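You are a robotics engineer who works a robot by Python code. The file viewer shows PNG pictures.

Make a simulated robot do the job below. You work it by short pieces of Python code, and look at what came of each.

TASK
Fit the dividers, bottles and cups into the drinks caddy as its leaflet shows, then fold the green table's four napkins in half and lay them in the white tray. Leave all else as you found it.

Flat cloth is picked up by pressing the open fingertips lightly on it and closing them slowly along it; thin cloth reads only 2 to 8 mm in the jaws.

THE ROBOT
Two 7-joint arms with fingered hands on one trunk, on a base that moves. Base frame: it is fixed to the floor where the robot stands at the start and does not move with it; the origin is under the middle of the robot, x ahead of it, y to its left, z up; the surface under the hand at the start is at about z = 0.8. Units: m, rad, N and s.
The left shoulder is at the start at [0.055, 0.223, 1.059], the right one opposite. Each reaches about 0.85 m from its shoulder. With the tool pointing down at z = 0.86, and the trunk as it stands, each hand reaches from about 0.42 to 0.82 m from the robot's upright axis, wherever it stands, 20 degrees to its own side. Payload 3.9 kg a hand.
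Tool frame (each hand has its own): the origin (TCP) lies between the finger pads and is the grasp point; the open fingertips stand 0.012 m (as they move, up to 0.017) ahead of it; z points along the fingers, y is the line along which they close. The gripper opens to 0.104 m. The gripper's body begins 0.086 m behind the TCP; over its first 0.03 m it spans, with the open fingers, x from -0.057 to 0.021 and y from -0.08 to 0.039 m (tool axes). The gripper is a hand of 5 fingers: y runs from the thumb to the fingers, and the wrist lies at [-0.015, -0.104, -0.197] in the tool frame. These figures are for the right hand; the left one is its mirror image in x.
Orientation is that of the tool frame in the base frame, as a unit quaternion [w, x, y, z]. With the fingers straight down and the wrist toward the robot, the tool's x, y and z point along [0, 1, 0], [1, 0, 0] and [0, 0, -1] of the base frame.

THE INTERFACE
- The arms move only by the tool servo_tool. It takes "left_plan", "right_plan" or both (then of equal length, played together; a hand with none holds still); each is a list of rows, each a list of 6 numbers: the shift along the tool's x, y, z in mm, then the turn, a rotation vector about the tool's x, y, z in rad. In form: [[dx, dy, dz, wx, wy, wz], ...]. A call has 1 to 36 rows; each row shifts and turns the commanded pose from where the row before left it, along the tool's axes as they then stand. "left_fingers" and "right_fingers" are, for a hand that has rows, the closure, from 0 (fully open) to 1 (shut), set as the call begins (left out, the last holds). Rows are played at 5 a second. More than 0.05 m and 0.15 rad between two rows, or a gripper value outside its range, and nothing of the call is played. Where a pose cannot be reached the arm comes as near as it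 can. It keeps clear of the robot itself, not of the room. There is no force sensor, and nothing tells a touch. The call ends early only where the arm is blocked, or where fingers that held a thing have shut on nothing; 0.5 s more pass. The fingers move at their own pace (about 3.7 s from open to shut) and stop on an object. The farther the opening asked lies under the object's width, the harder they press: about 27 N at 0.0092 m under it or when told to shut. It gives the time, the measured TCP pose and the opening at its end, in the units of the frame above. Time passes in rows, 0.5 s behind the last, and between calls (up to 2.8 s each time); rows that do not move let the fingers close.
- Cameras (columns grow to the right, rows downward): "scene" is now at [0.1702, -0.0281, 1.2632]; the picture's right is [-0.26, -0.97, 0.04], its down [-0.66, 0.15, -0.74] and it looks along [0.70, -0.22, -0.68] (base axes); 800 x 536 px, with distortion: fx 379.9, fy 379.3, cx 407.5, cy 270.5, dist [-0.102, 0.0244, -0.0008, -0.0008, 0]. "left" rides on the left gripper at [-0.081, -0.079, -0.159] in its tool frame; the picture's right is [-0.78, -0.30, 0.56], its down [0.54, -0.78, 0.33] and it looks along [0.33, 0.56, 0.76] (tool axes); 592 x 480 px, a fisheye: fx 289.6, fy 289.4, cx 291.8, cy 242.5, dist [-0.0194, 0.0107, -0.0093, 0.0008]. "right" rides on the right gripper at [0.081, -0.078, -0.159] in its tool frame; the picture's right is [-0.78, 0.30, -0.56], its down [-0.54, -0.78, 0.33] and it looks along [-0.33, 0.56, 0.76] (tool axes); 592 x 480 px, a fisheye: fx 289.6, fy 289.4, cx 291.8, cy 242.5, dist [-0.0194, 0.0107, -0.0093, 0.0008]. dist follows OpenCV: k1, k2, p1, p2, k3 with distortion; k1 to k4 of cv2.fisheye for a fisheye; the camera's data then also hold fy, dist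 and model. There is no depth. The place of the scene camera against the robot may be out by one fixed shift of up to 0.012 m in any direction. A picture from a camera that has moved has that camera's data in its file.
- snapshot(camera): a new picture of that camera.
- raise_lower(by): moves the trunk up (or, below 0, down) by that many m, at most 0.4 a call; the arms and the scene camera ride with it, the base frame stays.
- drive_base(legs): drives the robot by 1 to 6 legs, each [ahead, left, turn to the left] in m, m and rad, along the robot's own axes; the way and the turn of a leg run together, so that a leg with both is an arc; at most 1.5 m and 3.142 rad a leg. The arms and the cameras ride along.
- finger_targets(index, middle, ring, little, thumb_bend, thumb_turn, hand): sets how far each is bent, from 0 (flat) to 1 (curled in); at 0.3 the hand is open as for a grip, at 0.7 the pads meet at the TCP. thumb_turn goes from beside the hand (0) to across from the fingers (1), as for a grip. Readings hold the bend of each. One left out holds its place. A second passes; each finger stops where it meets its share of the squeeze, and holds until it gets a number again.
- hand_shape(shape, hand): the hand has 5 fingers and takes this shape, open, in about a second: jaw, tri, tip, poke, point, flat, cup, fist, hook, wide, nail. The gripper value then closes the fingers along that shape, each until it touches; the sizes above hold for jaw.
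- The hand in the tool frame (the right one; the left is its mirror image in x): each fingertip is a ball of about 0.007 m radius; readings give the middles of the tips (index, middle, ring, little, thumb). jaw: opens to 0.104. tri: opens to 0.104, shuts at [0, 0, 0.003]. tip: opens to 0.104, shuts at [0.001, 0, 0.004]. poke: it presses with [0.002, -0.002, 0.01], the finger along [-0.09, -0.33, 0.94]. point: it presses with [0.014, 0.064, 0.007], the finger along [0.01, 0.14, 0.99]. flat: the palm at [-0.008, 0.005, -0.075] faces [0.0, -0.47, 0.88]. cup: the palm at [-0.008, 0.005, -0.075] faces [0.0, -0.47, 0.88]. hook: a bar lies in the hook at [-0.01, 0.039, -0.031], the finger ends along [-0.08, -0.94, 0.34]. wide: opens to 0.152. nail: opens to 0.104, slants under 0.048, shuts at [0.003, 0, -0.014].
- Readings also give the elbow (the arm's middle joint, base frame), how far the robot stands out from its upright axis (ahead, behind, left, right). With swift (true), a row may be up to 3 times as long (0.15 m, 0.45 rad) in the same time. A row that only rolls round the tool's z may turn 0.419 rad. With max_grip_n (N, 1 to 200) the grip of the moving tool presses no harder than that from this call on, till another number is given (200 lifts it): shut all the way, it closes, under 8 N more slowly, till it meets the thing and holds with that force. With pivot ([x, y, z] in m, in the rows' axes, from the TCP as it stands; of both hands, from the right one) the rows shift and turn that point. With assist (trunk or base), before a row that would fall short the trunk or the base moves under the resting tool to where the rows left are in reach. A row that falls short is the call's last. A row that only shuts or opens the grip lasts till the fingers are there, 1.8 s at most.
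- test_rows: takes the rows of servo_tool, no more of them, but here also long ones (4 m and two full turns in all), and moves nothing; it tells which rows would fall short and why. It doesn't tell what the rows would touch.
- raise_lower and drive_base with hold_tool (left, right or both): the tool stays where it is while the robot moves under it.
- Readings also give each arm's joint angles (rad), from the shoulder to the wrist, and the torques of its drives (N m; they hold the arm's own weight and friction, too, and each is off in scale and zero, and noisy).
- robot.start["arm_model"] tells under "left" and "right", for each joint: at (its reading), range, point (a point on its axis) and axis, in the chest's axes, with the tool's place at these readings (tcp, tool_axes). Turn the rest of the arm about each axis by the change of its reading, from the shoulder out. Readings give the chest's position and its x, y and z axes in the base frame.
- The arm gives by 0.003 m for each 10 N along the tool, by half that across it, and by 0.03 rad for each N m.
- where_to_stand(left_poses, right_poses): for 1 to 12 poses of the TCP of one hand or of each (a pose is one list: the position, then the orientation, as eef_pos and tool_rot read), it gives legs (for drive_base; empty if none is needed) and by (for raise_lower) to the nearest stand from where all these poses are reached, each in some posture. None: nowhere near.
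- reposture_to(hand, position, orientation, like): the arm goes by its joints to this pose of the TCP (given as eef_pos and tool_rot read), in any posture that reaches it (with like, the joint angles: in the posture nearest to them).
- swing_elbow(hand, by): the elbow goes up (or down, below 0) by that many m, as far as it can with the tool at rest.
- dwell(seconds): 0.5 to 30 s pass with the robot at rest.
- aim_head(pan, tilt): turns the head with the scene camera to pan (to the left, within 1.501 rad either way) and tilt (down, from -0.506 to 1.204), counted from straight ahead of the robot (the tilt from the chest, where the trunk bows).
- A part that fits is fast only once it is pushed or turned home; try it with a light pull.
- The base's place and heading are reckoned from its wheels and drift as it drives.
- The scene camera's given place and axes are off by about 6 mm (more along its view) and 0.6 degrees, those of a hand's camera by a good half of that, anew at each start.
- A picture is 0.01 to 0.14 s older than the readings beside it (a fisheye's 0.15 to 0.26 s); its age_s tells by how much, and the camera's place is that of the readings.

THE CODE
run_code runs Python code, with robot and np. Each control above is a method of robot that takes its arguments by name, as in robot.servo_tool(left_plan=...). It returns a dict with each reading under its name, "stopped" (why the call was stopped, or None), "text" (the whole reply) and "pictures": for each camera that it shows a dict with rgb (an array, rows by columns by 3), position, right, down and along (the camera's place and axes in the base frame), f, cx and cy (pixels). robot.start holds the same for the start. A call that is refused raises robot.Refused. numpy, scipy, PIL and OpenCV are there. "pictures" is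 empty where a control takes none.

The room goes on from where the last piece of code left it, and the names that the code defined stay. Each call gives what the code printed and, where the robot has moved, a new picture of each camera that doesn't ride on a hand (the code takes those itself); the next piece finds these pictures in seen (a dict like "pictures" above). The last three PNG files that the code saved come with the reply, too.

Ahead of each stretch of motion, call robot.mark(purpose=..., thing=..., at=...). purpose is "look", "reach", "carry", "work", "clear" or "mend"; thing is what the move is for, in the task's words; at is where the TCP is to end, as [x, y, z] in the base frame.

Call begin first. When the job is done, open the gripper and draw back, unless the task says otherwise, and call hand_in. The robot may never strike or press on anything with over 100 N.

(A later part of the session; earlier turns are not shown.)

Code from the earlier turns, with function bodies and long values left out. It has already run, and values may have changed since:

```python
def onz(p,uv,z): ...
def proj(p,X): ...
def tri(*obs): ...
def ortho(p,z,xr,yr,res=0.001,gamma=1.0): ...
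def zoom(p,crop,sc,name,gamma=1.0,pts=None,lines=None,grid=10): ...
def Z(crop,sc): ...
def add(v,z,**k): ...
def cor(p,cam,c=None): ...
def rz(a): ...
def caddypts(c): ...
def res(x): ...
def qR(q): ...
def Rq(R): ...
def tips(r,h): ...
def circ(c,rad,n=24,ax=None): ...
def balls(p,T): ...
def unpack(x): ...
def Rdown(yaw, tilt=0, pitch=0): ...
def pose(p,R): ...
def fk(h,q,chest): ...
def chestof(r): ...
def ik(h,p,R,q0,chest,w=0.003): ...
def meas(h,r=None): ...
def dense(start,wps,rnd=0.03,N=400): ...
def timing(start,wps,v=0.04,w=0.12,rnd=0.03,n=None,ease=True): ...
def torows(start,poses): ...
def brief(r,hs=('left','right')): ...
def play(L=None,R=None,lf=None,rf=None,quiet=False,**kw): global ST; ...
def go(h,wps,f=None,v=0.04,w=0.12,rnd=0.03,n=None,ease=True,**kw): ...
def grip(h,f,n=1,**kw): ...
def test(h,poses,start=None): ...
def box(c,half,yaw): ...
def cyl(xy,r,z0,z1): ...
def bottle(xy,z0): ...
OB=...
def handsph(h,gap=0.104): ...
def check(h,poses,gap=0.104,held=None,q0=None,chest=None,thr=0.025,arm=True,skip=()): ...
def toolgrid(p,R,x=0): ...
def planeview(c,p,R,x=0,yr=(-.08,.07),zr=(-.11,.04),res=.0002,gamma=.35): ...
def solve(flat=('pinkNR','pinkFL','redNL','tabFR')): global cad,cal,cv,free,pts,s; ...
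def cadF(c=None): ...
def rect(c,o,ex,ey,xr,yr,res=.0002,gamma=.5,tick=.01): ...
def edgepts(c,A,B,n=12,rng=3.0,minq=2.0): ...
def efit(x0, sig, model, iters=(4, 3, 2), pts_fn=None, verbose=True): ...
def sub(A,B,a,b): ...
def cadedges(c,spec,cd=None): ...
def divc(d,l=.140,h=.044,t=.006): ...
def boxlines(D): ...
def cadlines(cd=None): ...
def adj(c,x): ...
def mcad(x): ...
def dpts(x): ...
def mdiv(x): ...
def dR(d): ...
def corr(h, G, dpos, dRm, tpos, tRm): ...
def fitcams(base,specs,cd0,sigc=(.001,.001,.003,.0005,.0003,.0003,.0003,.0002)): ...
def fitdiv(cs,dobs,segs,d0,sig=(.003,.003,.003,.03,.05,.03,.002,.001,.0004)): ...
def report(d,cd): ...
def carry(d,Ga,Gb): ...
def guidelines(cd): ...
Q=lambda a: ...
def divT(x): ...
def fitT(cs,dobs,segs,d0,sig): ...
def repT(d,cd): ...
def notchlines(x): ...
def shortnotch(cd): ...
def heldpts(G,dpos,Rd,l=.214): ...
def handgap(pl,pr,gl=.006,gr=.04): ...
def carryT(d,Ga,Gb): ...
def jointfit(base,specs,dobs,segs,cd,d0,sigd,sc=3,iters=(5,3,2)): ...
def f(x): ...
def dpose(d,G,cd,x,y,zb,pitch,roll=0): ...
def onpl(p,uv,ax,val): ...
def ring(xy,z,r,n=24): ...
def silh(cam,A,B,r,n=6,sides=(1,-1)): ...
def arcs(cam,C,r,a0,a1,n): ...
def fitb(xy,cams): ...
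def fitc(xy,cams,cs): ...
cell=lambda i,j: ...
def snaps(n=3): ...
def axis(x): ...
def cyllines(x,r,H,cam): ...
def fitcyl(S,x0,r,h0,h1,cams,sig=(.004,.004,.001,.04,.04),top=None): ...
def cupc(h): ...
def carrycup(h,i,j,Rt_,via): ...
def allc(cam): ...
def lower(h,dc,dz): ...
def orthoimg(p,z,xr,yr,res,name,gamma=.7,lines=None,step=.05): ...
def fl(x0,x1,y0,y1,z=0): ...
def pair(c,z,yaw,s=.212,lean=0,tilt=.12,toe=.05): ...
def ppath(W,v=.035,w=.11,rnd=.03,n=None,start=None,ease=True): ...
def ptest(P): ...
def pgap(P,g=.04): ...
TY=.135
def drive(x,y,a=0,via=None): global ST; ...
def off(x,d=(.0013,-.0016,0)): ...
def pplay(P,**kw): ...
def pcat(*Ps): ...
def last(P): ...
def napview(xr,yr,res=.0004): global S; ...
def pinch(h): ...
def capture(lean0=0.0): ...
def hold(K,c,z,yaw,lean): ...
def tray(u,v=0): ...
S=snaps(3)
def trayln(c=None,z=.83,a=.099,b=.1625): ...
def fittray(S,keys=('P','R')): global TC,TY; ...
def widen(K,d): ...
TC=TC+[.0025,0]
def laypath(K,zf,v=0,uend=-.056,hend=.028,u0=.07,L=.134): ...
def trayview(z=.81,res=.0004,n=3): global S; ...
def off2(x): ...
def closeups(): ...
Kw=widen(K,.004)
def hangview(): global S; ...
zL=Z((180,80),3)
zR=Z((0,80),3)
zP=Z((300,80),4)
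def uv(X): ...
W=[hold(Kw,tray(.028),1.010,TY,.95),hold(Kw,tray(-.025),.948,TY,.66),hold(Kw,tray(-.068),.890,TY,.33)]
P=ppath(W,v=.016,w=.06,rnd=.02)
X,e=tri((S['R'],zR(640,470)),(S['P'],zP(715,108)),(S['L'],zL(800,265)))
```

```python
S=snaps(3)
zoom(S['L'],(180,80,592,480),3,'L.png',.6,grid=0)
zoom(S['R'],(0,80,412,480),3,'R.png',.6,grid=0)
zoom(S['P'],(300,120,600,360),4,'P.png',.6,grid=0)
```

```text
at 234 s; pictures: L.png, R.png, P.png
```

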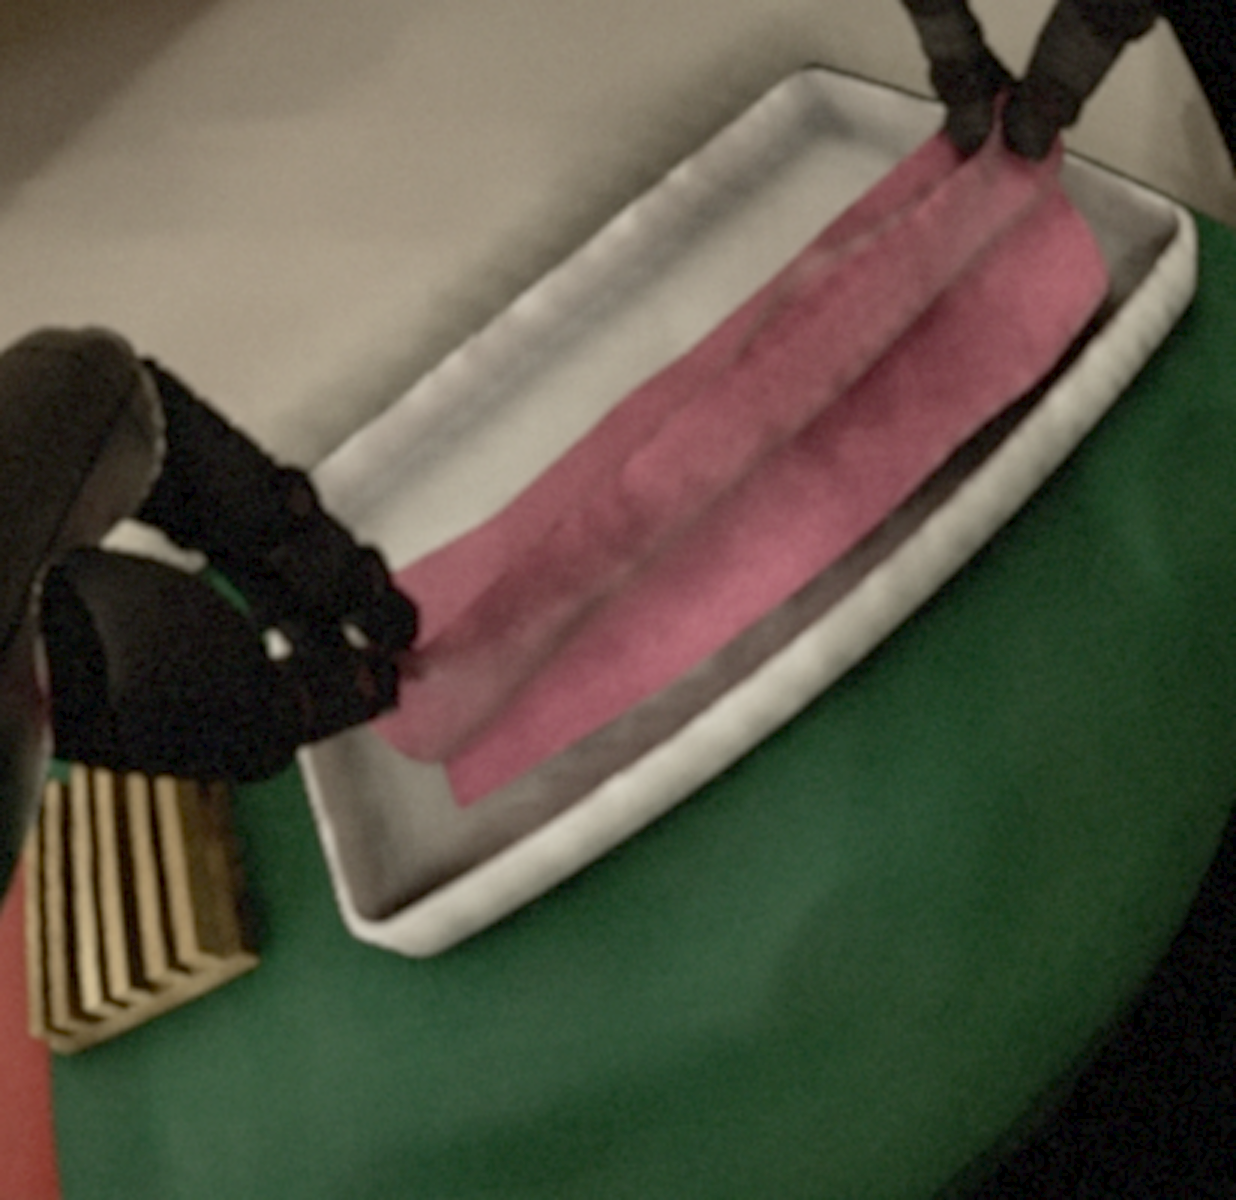

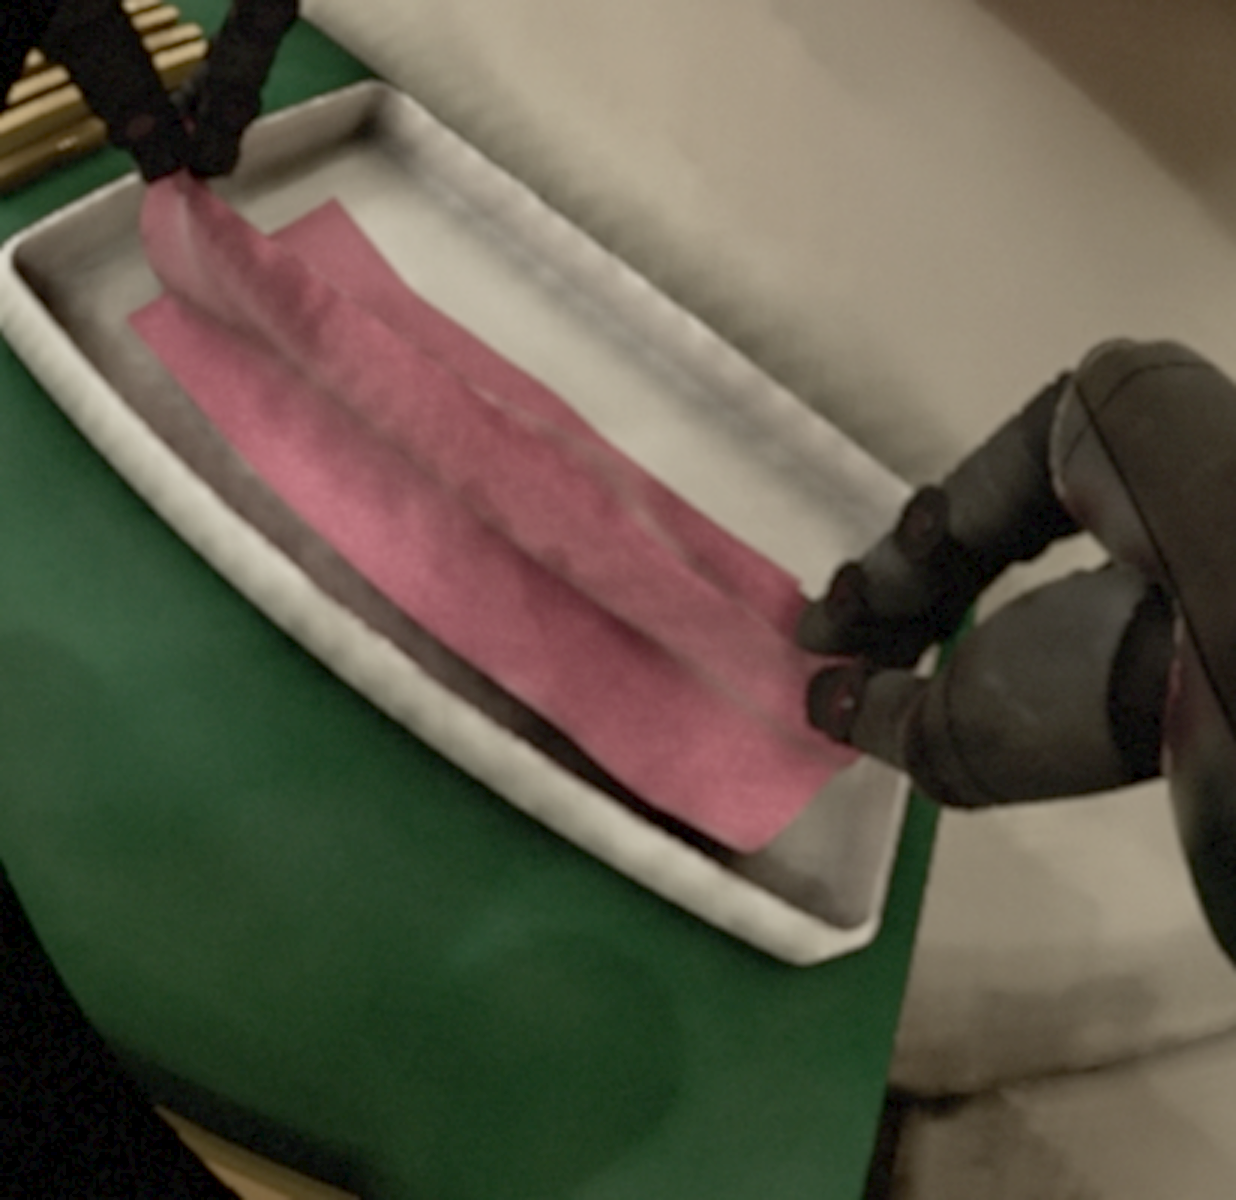

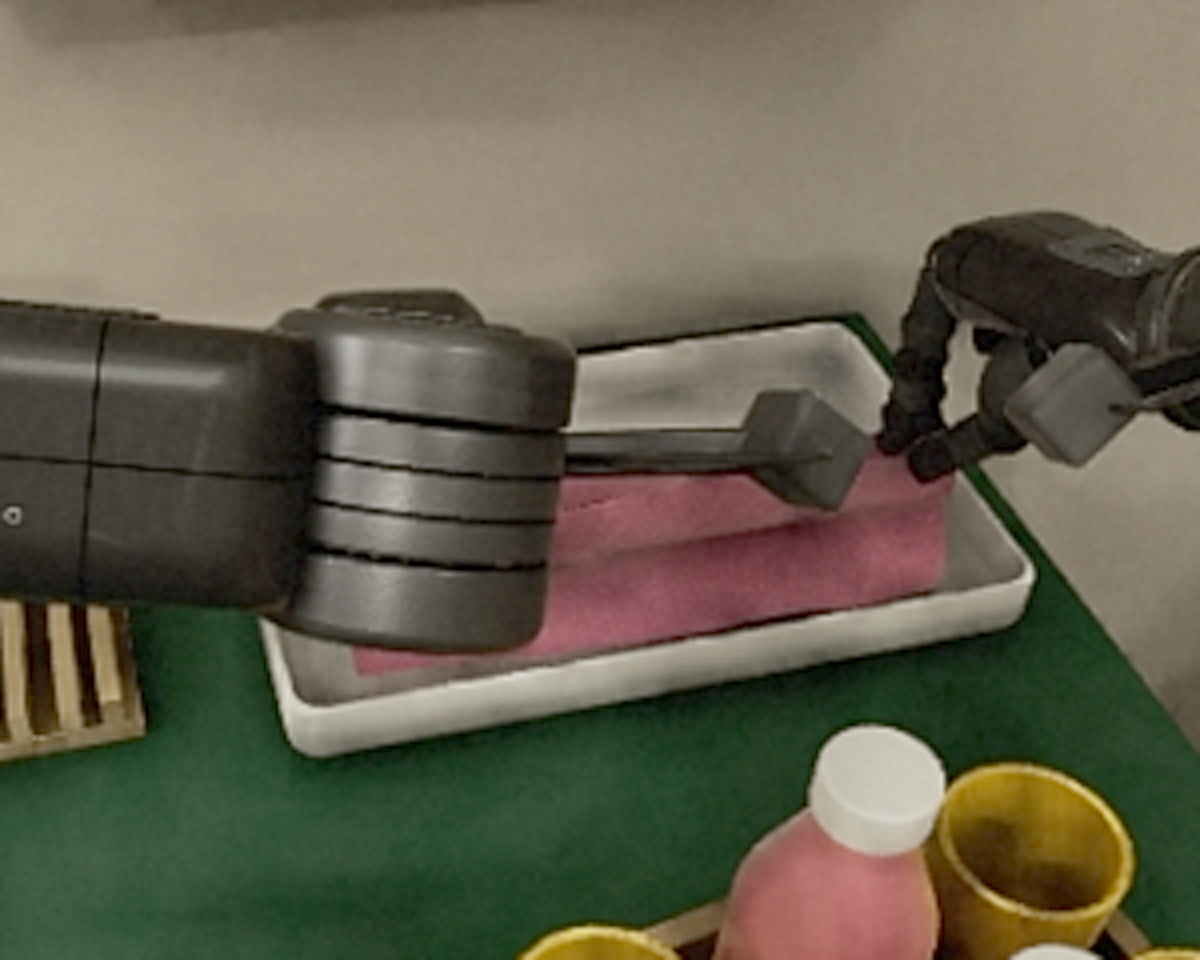

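```python
zP=Z((300,120),4)
def T3(n,**k):
    X,e=tri(*[(S[c],{'L':zL,'R':zR,'P':zP}[c](*p)) for c,p in k.items()]); print(n,uv(X).round(4),e); return X
T3('nearL',L=(462,805),R=(130,318),P=(358,672))
T3('nearR',L=(1108,275),R=(750,852),P=(942,585))
T3('valleyL',L=(445,762),R=(168,293))
T3('kinkR',L=(1058,177),R=(828,778),P=(942,505))
for z in (.807,.815,.83):
    print(z,'farL',uv(onz(S['R'],[zR(335,200)],z)[0]),'farR',uv(onz(S['R'],[zR(798,582)],z)[0]),'mid',uv(onz(S['R'],[zR(545,390)],z)[0]),uv(onz(S['L'],[zL(650,380)],z)[0]))
zoom(S['R'],(20,110,150,220),9,'R.png',.6,grid=0)
zoom(S['L'],(480,90,580,220),9,'L.png',.6,grid=0)
zoom(S['L'],(280,250,400,370),9,'P.png',.6,grid=0)
```

```text
nearL [-0.0566  0.1271  0.8029] [array([ 0.2, -0.1]), array([ 0.1, -0.5]), array([0. , 0.2])]
nearR [-0.0821 -0.1238  0.824 ] [array([1. , 3.1]), array([ 1.1, -0.1]), array([-0. , -1.2])]
valleyL [-0.0389  0.1272  0.8028] [array([0. , 0.1]), array([ 0. , -0.1])]
kinkR [-0.0665 -0.1243  0.8538] [array([1.7, 2. ]), array([ 1.1, -2.5]), array([ 0.2, -0.1])]
0.807 farL [0.0464 0.1244 0.807 ] farR [ 0.0379 -0.1127  0.807 ] mid [0.038  0.0049 0.807 ] [ 0.0393 -0.0052  0.807 ]
0.815 farL [0.0372 0.1181 0.815 ] farR [ 0.029  -0.1099  0.815 ] mid [0.0291 0.0032 0.815 ] [ 0.0303 -0.0033  0.815 ]
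0.83 farL [0.0199 0.1065 0.83  ] farR [ 0.0122 -0.1048  0.83  ] mid [ 0.0124 -0.      0.83  ] [0.0133 0.0003 0.83  ]
at 234 s; pictures: R.png, L.png, P.png
```

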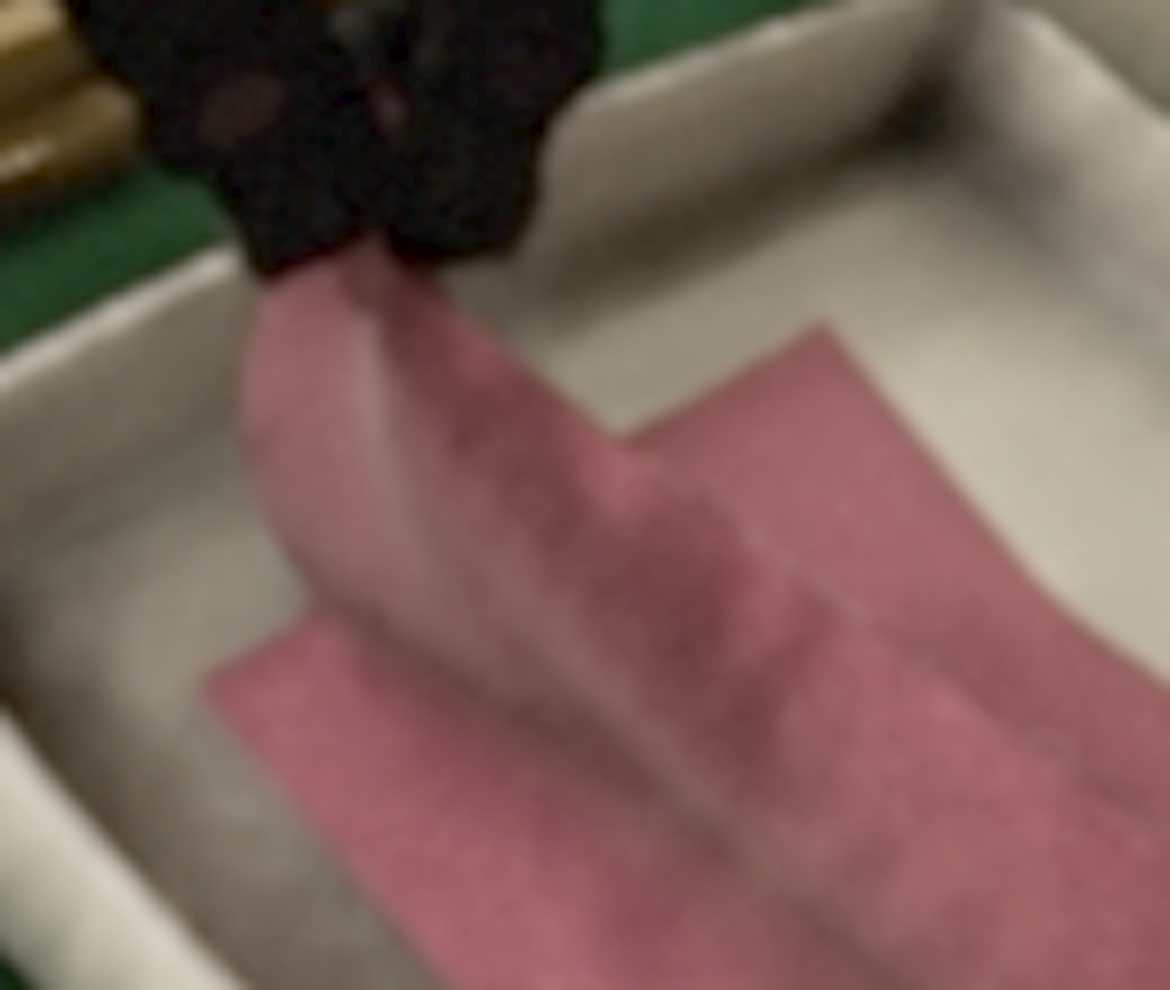

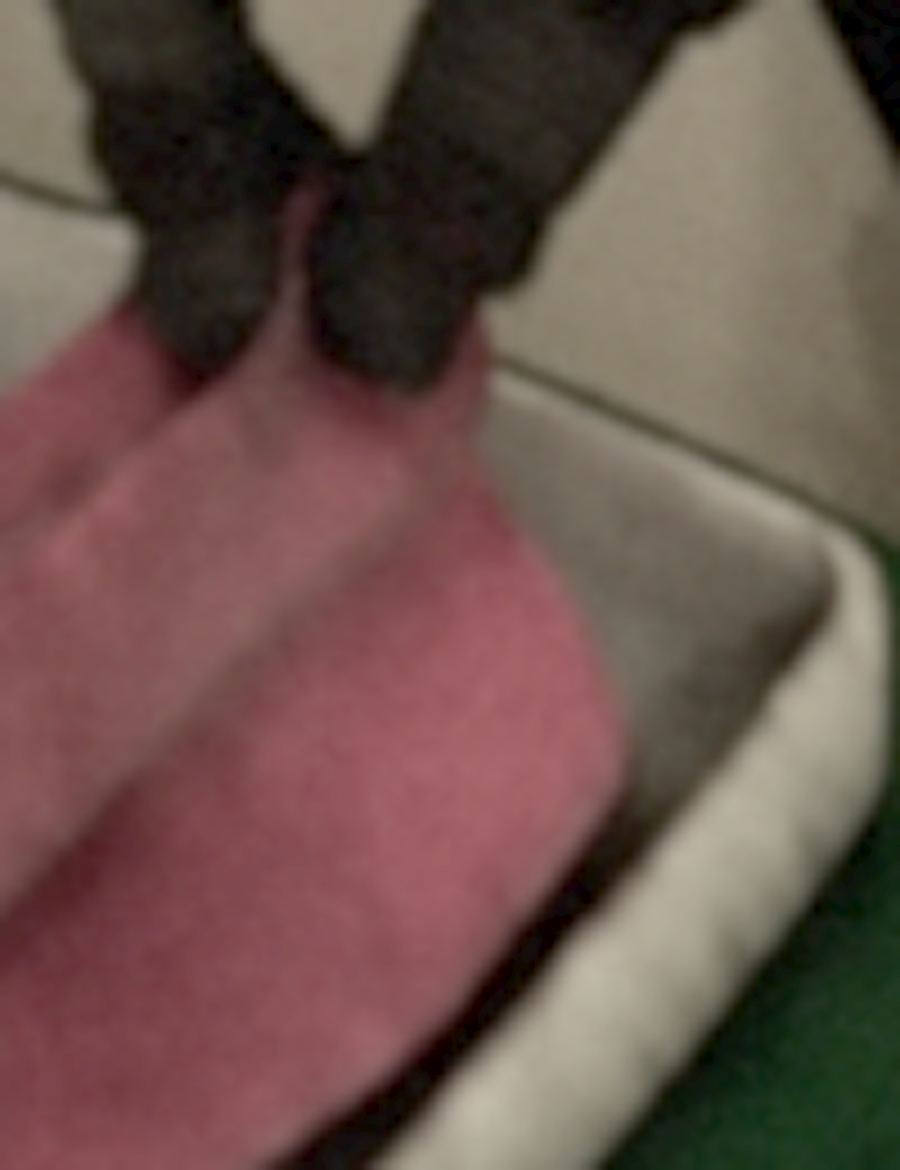

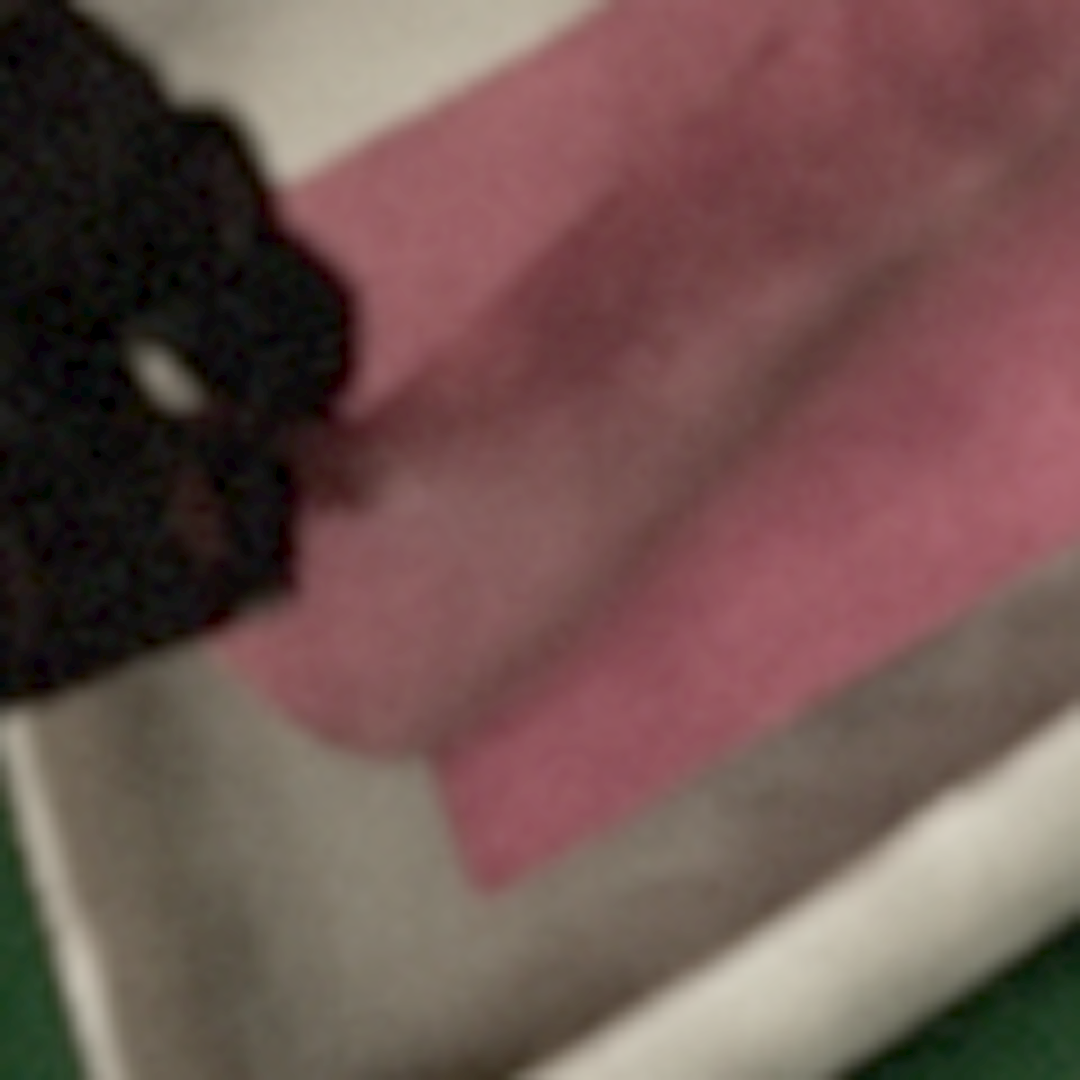

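```python
def stag(Wp,dl,dr,zl=0,zr=0):
    e=rz(TY)@[1,0,0]
    return {'left':(Wp['left'][0]+e*dl+[0,0,zl],Wp['left'][1]),'right':(Wp['right'][0]+e*dr+[0,0,zr],Wp['right'][1])}
W=[stag(hold(Kw,tray(-.025),.878,TY,.40),.009,-.009),stag(hold(Kw,tray(.006),.852,TY,.46),.015,-.015),stag(hold(Kw,tray(.004),.838,TY,.46),.015,-.015)]
P=ppath(W,v=.014,w=.06,rnd=.015)
print(len(P['left'])); print(ptest(P)[:600]); print(pgap(P,0.0))
for h in P: check(h,P[h],gap=0.0,thr=.04)
```

```text
10
every row is in reach
left fingertips at the last pose, as now bent (base frame): [[0.825, -0.017, 0.838], [0.827, 0.001, 0.839], [0.789, 0.018, 0.899], [0.786, 0.03, 0.904], [0.817, -0.006, 0.835]]
right fingertips at the last pose, as now bent (base frame): [[0.824, -0.206, 0.84], [0.829, -0.222, 0.839], [0.798, -0.249, 0.9], [0.798, -0.261, 0.902], [0.816, -0.217, 0.834]]
0.0255
left 10 rows; close: {('table', 'thumb'): (0.0248, 9), ('tray', 'fing'): (0.0249, 9), ('table', 'fing'): (0.03, 9)} ik err 0.0000 q [ 1.8   0.07 -1.97  1.36  0.52 -1.1   1.75] elbow [0.5307 0.2667 1.0764]
right 10 rows; close: {('tray', 'fing'): (0.0187, 9), ('table', 'fing'): (0.0281, 9), ('table', 'thumb'): (0.0229, 9), ('tray', 'thumb'): (0.0367, 9)} ik err 0.0000 q [-1.09  2.28  0.81  1.62  0.14 -0.33  1.82] elbow [ 0.4298 -0.4254  1.1161]
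at 235 s; pictures: scene
```

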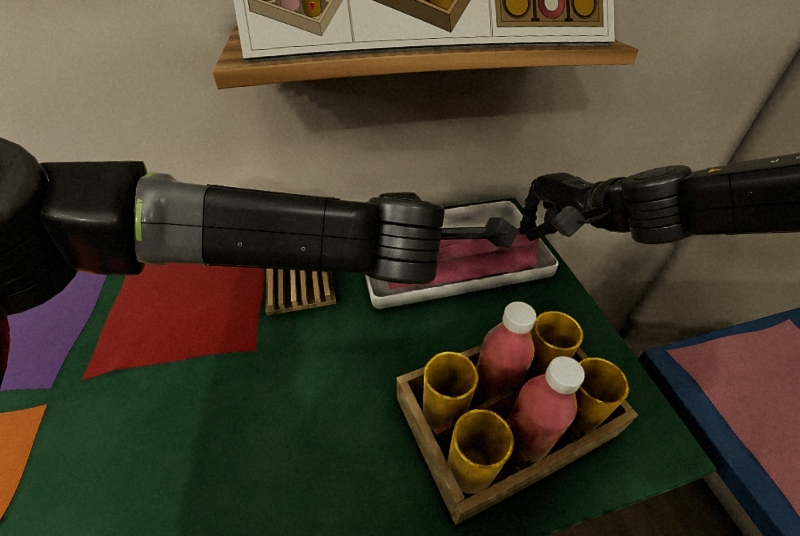

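```python
robot.mark(purpose='work',thing='pink napkin',at=[float(x) for x in W[-1]['right'][0]])
pplay(P,lf=1.0,rf=1.0,max_grip_n=7)
```

```text
left pos [ 0.8217 -0.0073  0.8422] err mm [-3.2  3.4  1.6] rot err [0.001 0.005 0.002] gap 0.0 elbow [0.529, 0.274, 1.078] 
   q [1.805, 0.096, -1.953, 1.393, 0.52, -1.121, 1.742] tq [18.81, 1.29, 3.76, -2.09, -1.05, -0.68, -0.25]
right pos [ 0.8227 -0.2158  0.8423] err mm [-1.1  4.2  3.6] rot err [-0.003 -0.001  0.004] gap 0.0 elbow [0.429, -0.423, 1.122] 
   q [-1.073, 2.29, 0.791, 1.642, 0.15, -0.342, 1.822] tq [15.46, 2.0, 6.41, -2.88, -0.48, -0.58, -0.03]
at 237 s; pictures: scene
```

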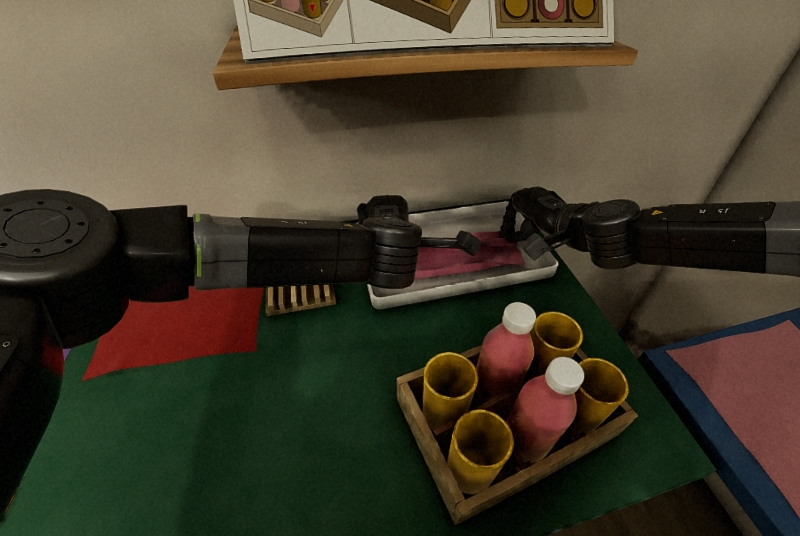

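```python
def view3():
    global S
    S=snaps(3)
    zoom(S['L'],(180,80,592,480),3,'L.png',.6,grid=0)
    zoom(S['R'],(0,80,412,480),3,'R.png',.6,grid=0)
    zoom(S['P'],(300,120,600,360),4,'P.png',.6,grid=0)
view3(); print(uv(pinch('left')),uv(pinch('right')))
```

```text
[0.0196 0.1037 0.8367] [-0.01   -0.1027  0.8366]
at 239 s; pictures: L.png, R.png, P.png
```

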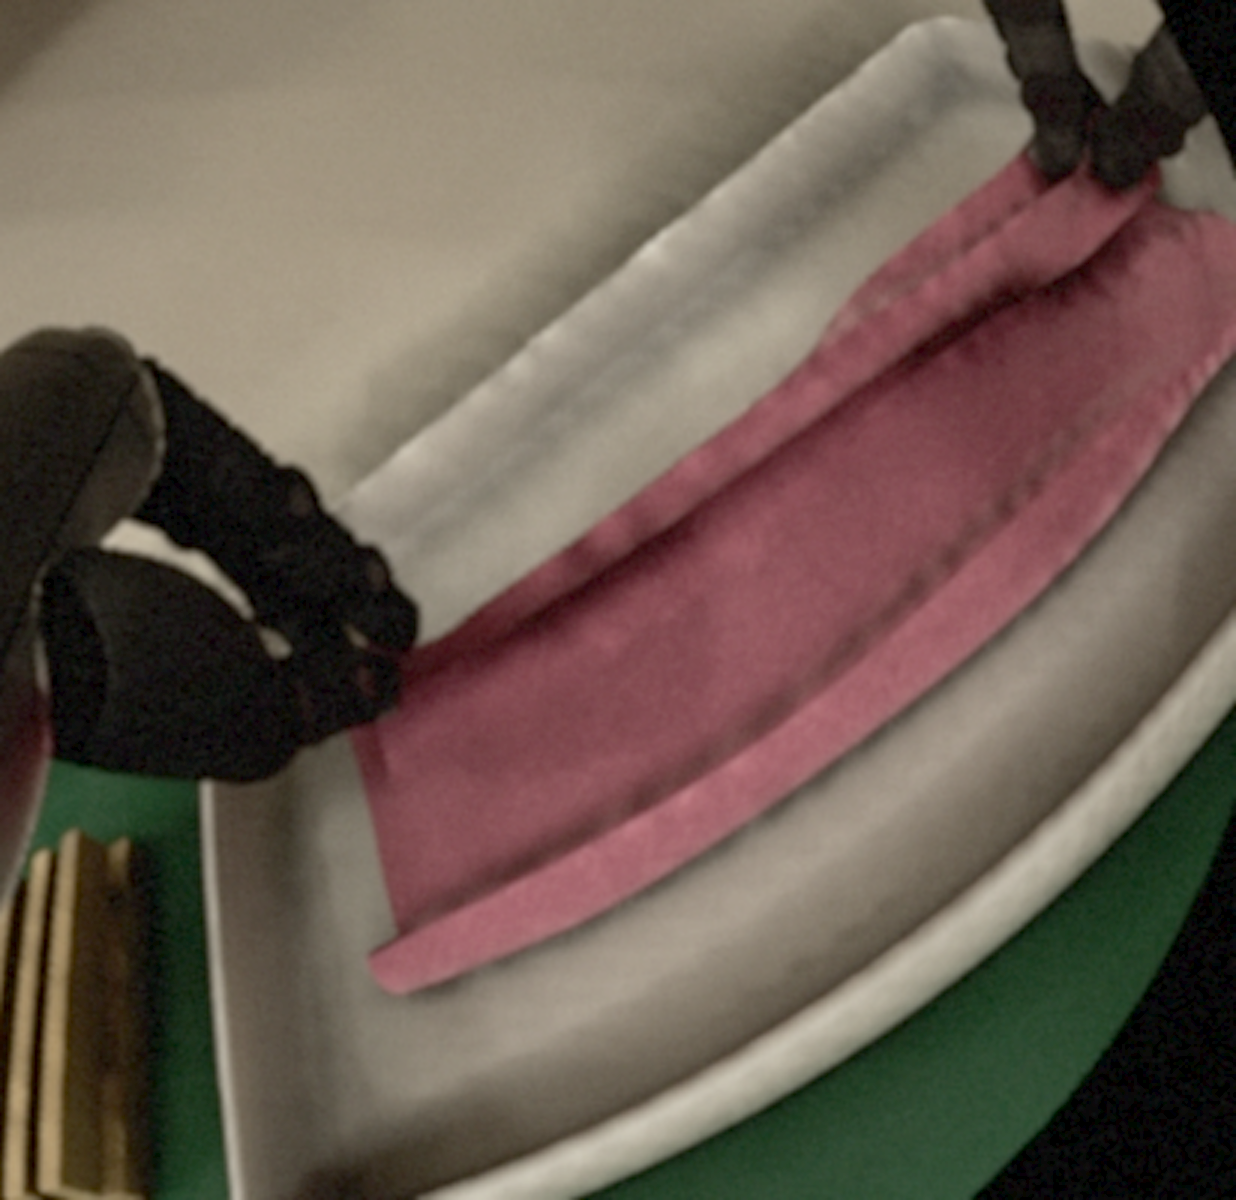

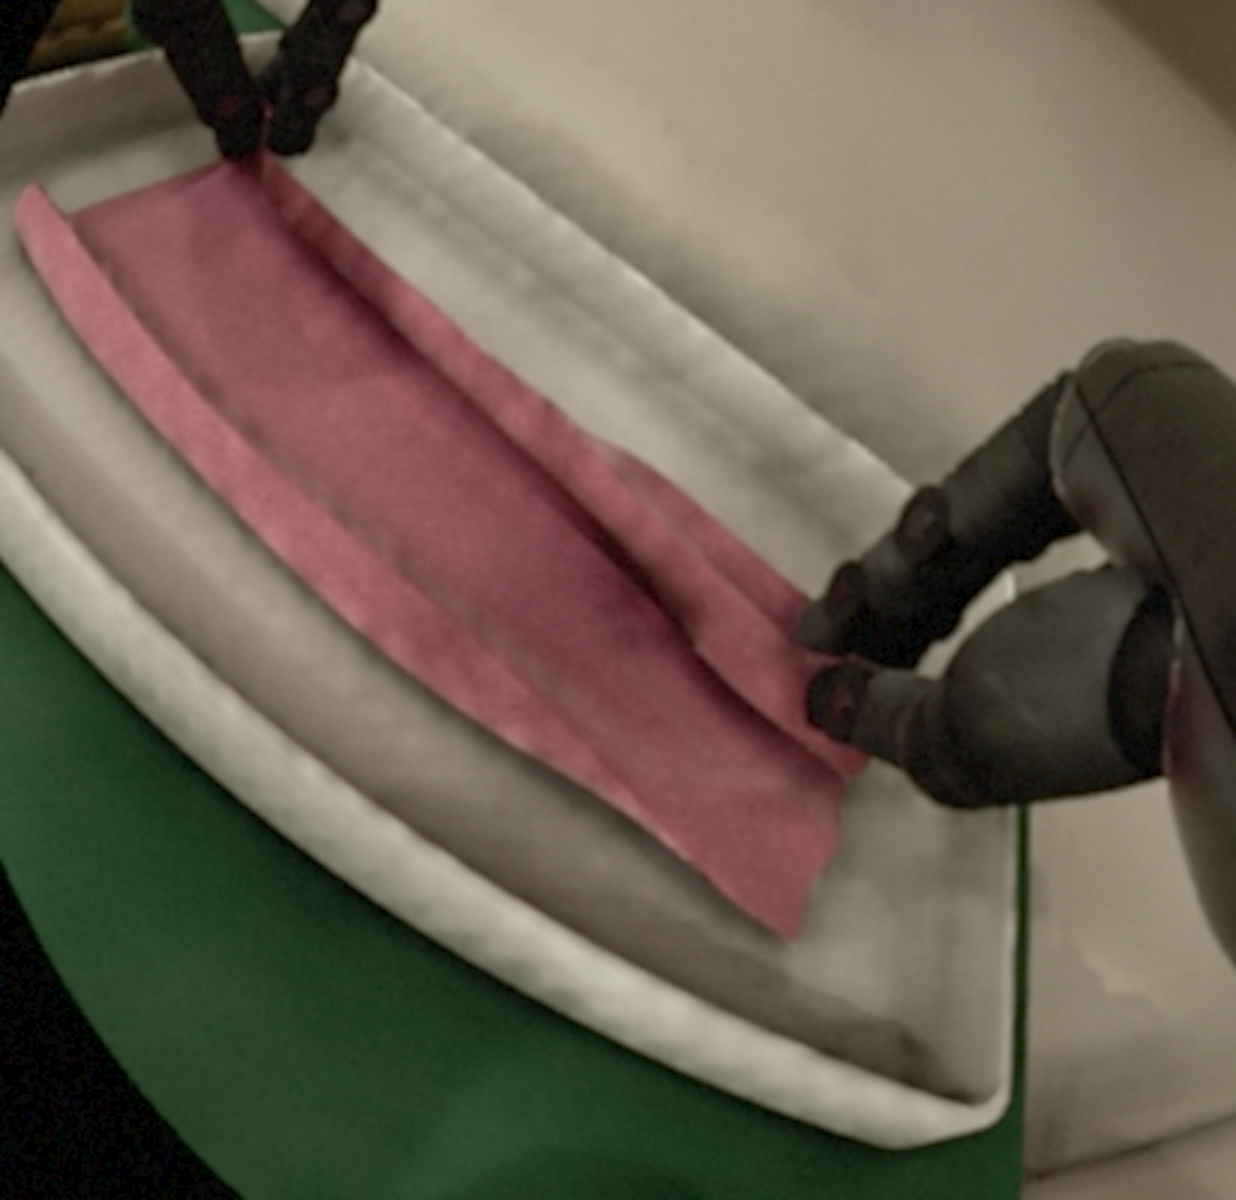

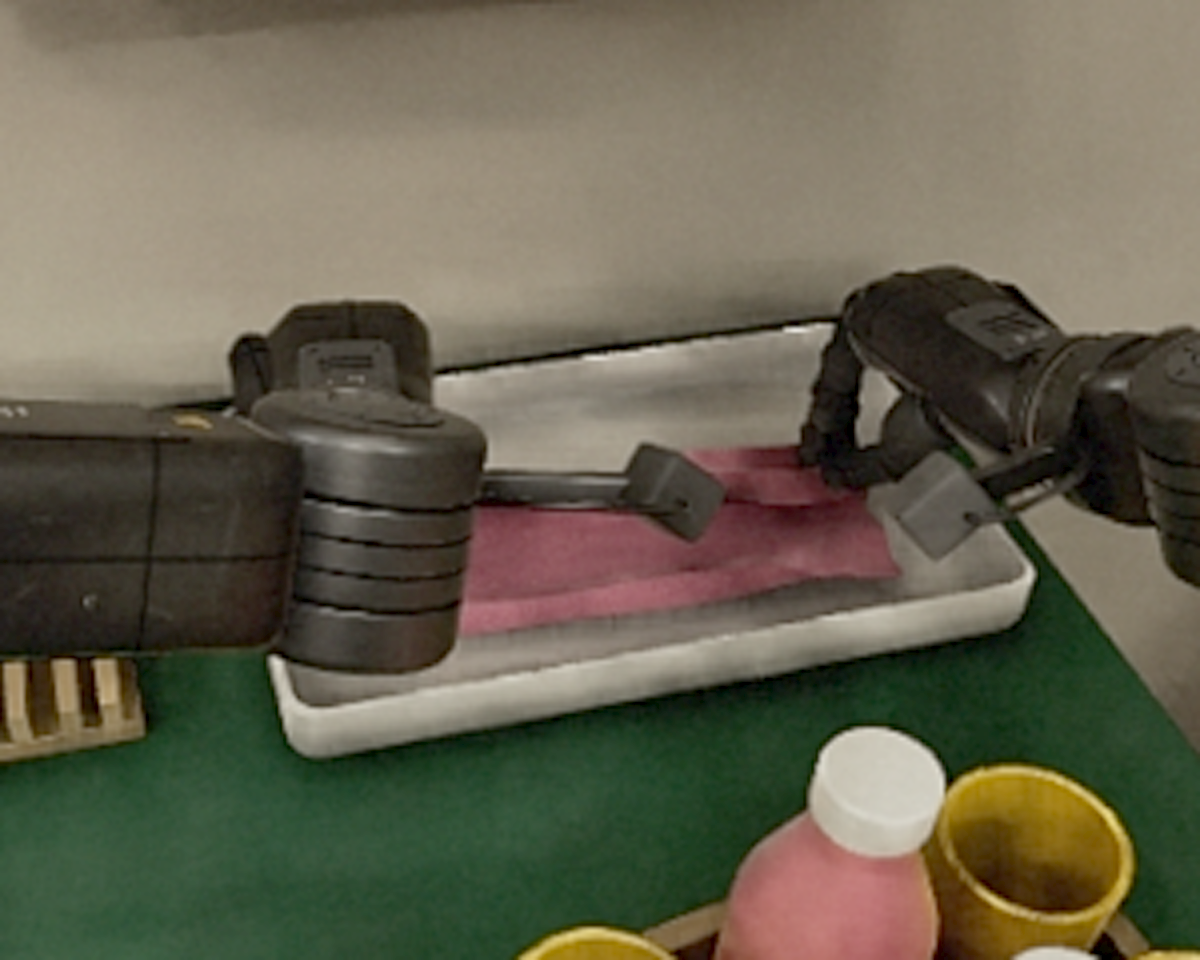

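```python
T3('foldL top',L=(372,958),R=(32,185))
T3('foldL base',L=(398,995),R=(15,222))
T3('foldL sag',L=(400,932),R=(72,215))
T3('foldR',R=(795,940),P=(900,575))
T3('R side valley',L=(1150,205),R=(845,782))
T3('R side top',L=(1160,175),R=(868,765))
T3('ridge kink',L=(1075,270),R=(692,645))
T3('tail kink',L=(868,280),R=(640,462))
T3('tail kink2',L=(815,350),R=(590,437))
for k,nm,crop in (('L','L.png',(440,90,592,220)),('R','R.png',(0,100,150,220))):
    zoom(S[k],crop,8,nm,.6,grid=0,pts=[np.r_[tray(.0464,.1244),.807],np.r_[tray(.038,-.1127),.807],np.r_[tray(.039,0),.807]])
```

```text
foldL top [-0.0393  0.1282  0.8191] [array([0.2, 0.8]), array([ 0.5, -0.3])]
foldL base [-0.0417  0.1321  0.8064] [array([-0. , -0.2]), array([-0.2,  0.1])]
foldL sag [-0.0222  0.1308  0.8016] [array([-0.4, -1.9]), array([-1.4,  0.8])]
foldR [-0.0625 -0.118   0.8109] [array([-1.2, -1.2]), array([0.6, 0. ])]
R side valley [-0.0042 -0.1291  0.8013] [array([0.1, 0.2]), array([ 0.2, -0.2])]
R side top [-0.0129 -0.1242  0.8174] [array([-0.7, -1.3]), array([-1.,  1.])]
ridge kink [-0.0213 -0.0705  0.8272] [array([-0. , -0.1]), array([-0.1,  0.1])]
tail kink [ 0.0158 -0.039   0.8324] [array([0.7, 1.1]), array([ 0.8, -0.8])]
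tail kink2 [ 0.0288 -0.0243  0.8185] [array([-0.3, -0.5]), array([-0.4,  0.3])]
at 239 s; pictures: L.png, R.png
```

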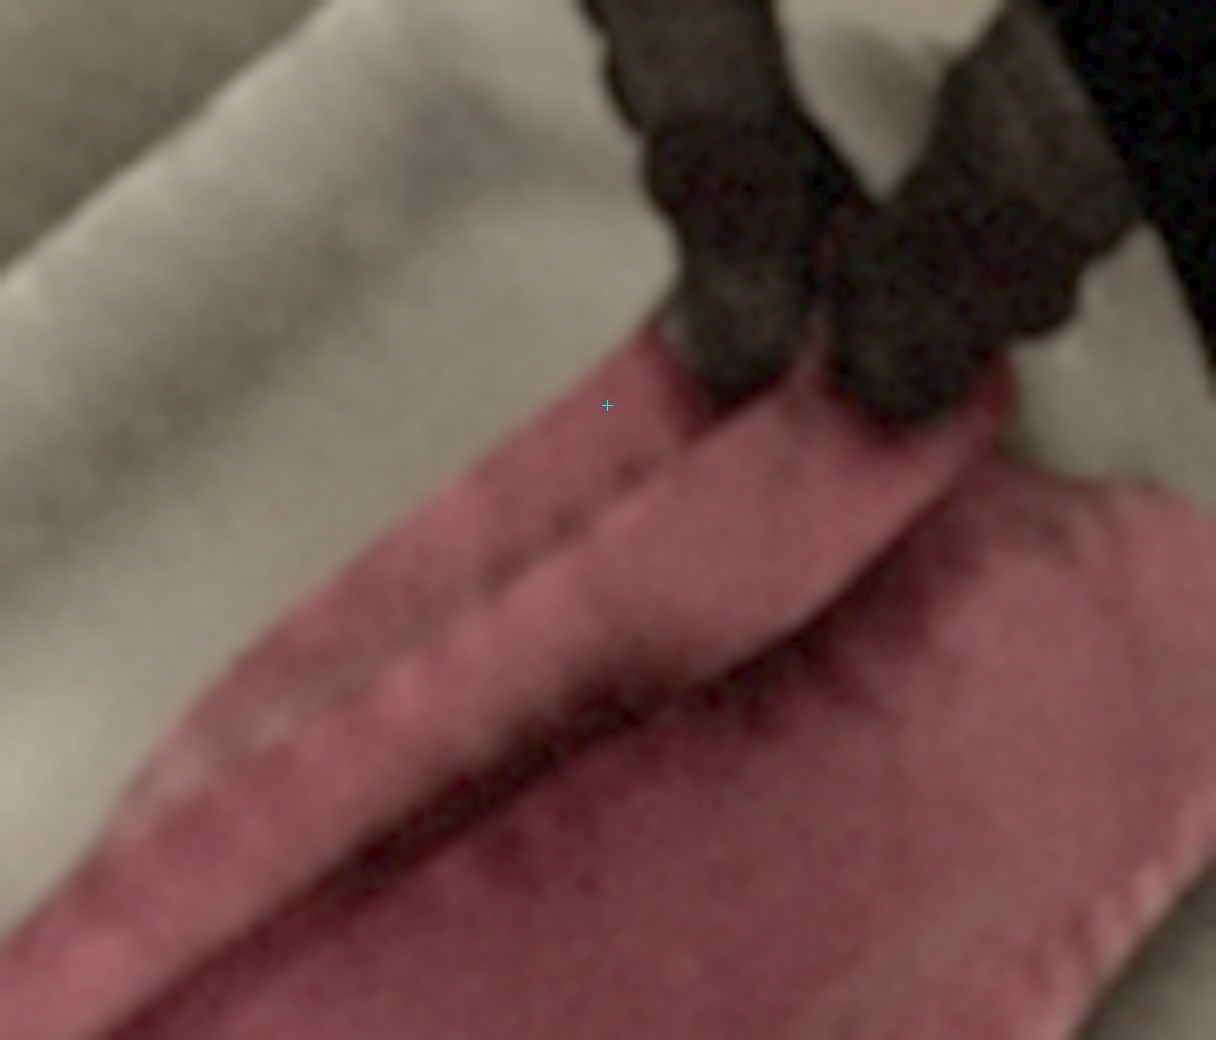

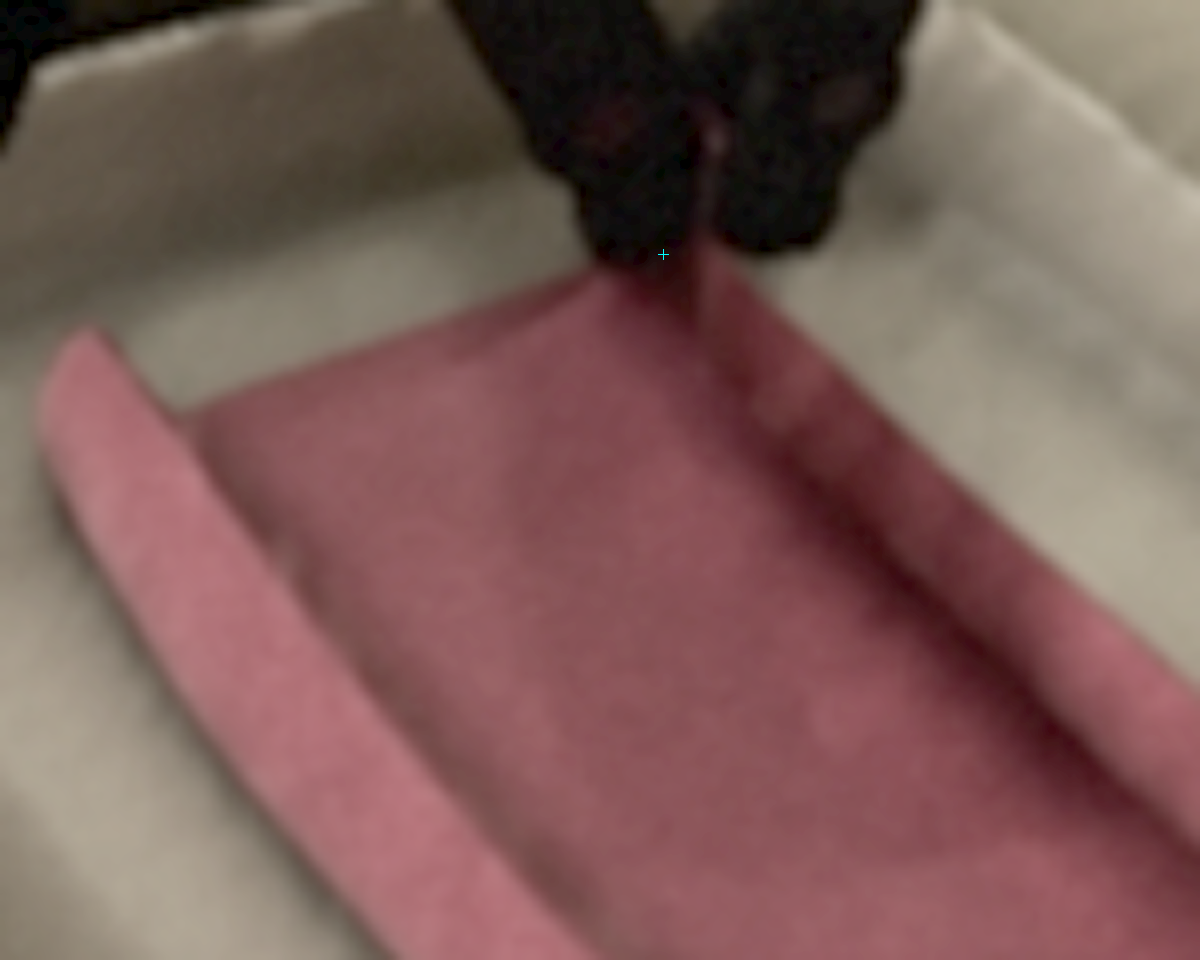

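```python
zf=.806
def H(u,h,lean,s=.004): return stag(hold(Kw,tray(u),zf+h,TY,lean),s,-s)
W=[H(-.028,.085,.32,.010),H(-.072,.110,.18,.006),H(-.108,.092,.08),H(-.100,.078,.05)]
P=ppath(W,v=.018,w=.07,rnd=.012)
print(len(P['left'])); print(ptest(P)[:600]); print(pgap(P,0.0))
for h in P: check(h,P[h],gap=0.0,thr=.04)
```

```text
12
every row is in reach
left fingertips at the last pose, as now bent (base frame): [[0.71, -0.034, 0.882], [0.713, -0.016, 0.881], [0.701, 0.005, 0.95], [0.7, 0.017, 0.955], [0.702, -0.023, 0.881]]
right fingertips at the last pose, as now bent (base frame): [[0.731, -0.219, 0.883], [0.735, -0.236, 0.881], [0.731, -0.258, 0.951], [0.732, -0.27, 0.954], [0.721, -0.23, 0.882]]
0.0258
left 12 rows; close: {('table', 'fing'): (0.0354, 0), ('table', 'thumb'): (0.0304, 0), ('tray', 'fing'): (0.0297, 0)} ik err 0.0000 q [ 1.92  0.15 -1.76  1.58  1.06 -1.28  1.56] elbow [0.5239 0.2896 1.12  ]
right 12 rows; close: {('table', 'fing'): (0.0335, 0), ('table', 'thumb'): (0.0285, 0), ('tray', 'fing'): (0.0215, 0), ('tray', 'thumb'): (0.0388, 0)} ik err 0.0011 q [-0.59  2.41  0.39  1.77  1.73 -0.34  0.62] elbow [ 0.3936 -0.4016  1.2285]
at 242 s; pictures: scene
```

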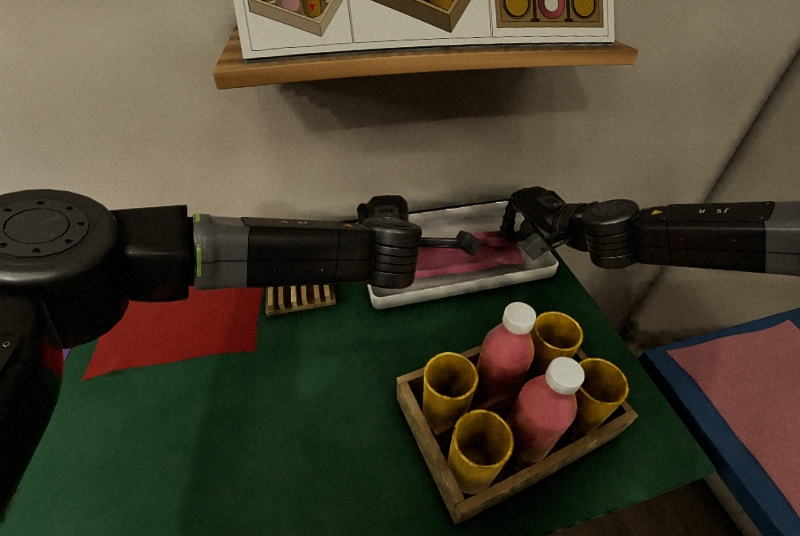

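```python
P=ppath(W,v=.015,w=.05,rnd=.012)
robot.mark(purpose='mend',thing='pink napkin',at=[float(x) for x in W[-1]['right'][0]])
pplay(P,lf=1.0,rf=1.0,max_grip_n=7)
```

```text
left pos [ 0.7087 -0.0234  0.8857] err mm [-3.   3.8  1.1] rot err [ 0.009 -0.     0.002] gap 0.0 elbow [0.522, 0.294, 1.125] 
   q [1.944, 0.159, -1.77, 1.609, 1.073, -1.292, 1.571] tq [17.69, 1.52, 4.64, -1.16, -0.99, -0.06, -0.13]
right pos [ 0.7305 -0.2287  0.8867] err mm [-1.3  4.7  3.3] rot err [ 0.001 -0.004  0.002] gap 0.0 elbow [0.389, -0.409, 1.222] 
   q [-0.595, 2.368, 0.449, 1.791, 1.651, -0.394, 0.674] tq [13.9, 5.67, 5.79, -3.73, -0.21, 0.63, -0.01]
at 245 s; pictures: scene
```

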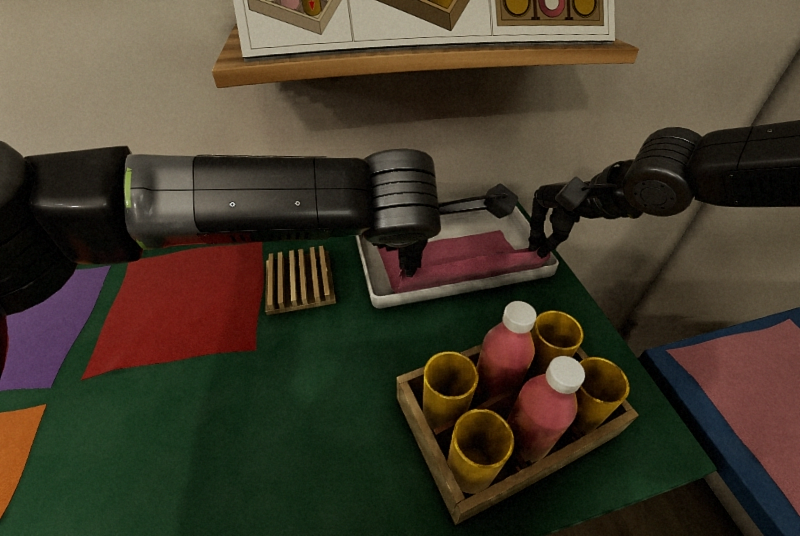

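```python
view3(); print(uv(pinch('left')),uv(pinch('right')))
```

```text
[-0.0966  0.104   0.8811] [-0.1052 -0.1022  0.8821]
at 246 s; pictures: L.png, R.png, P.png
```

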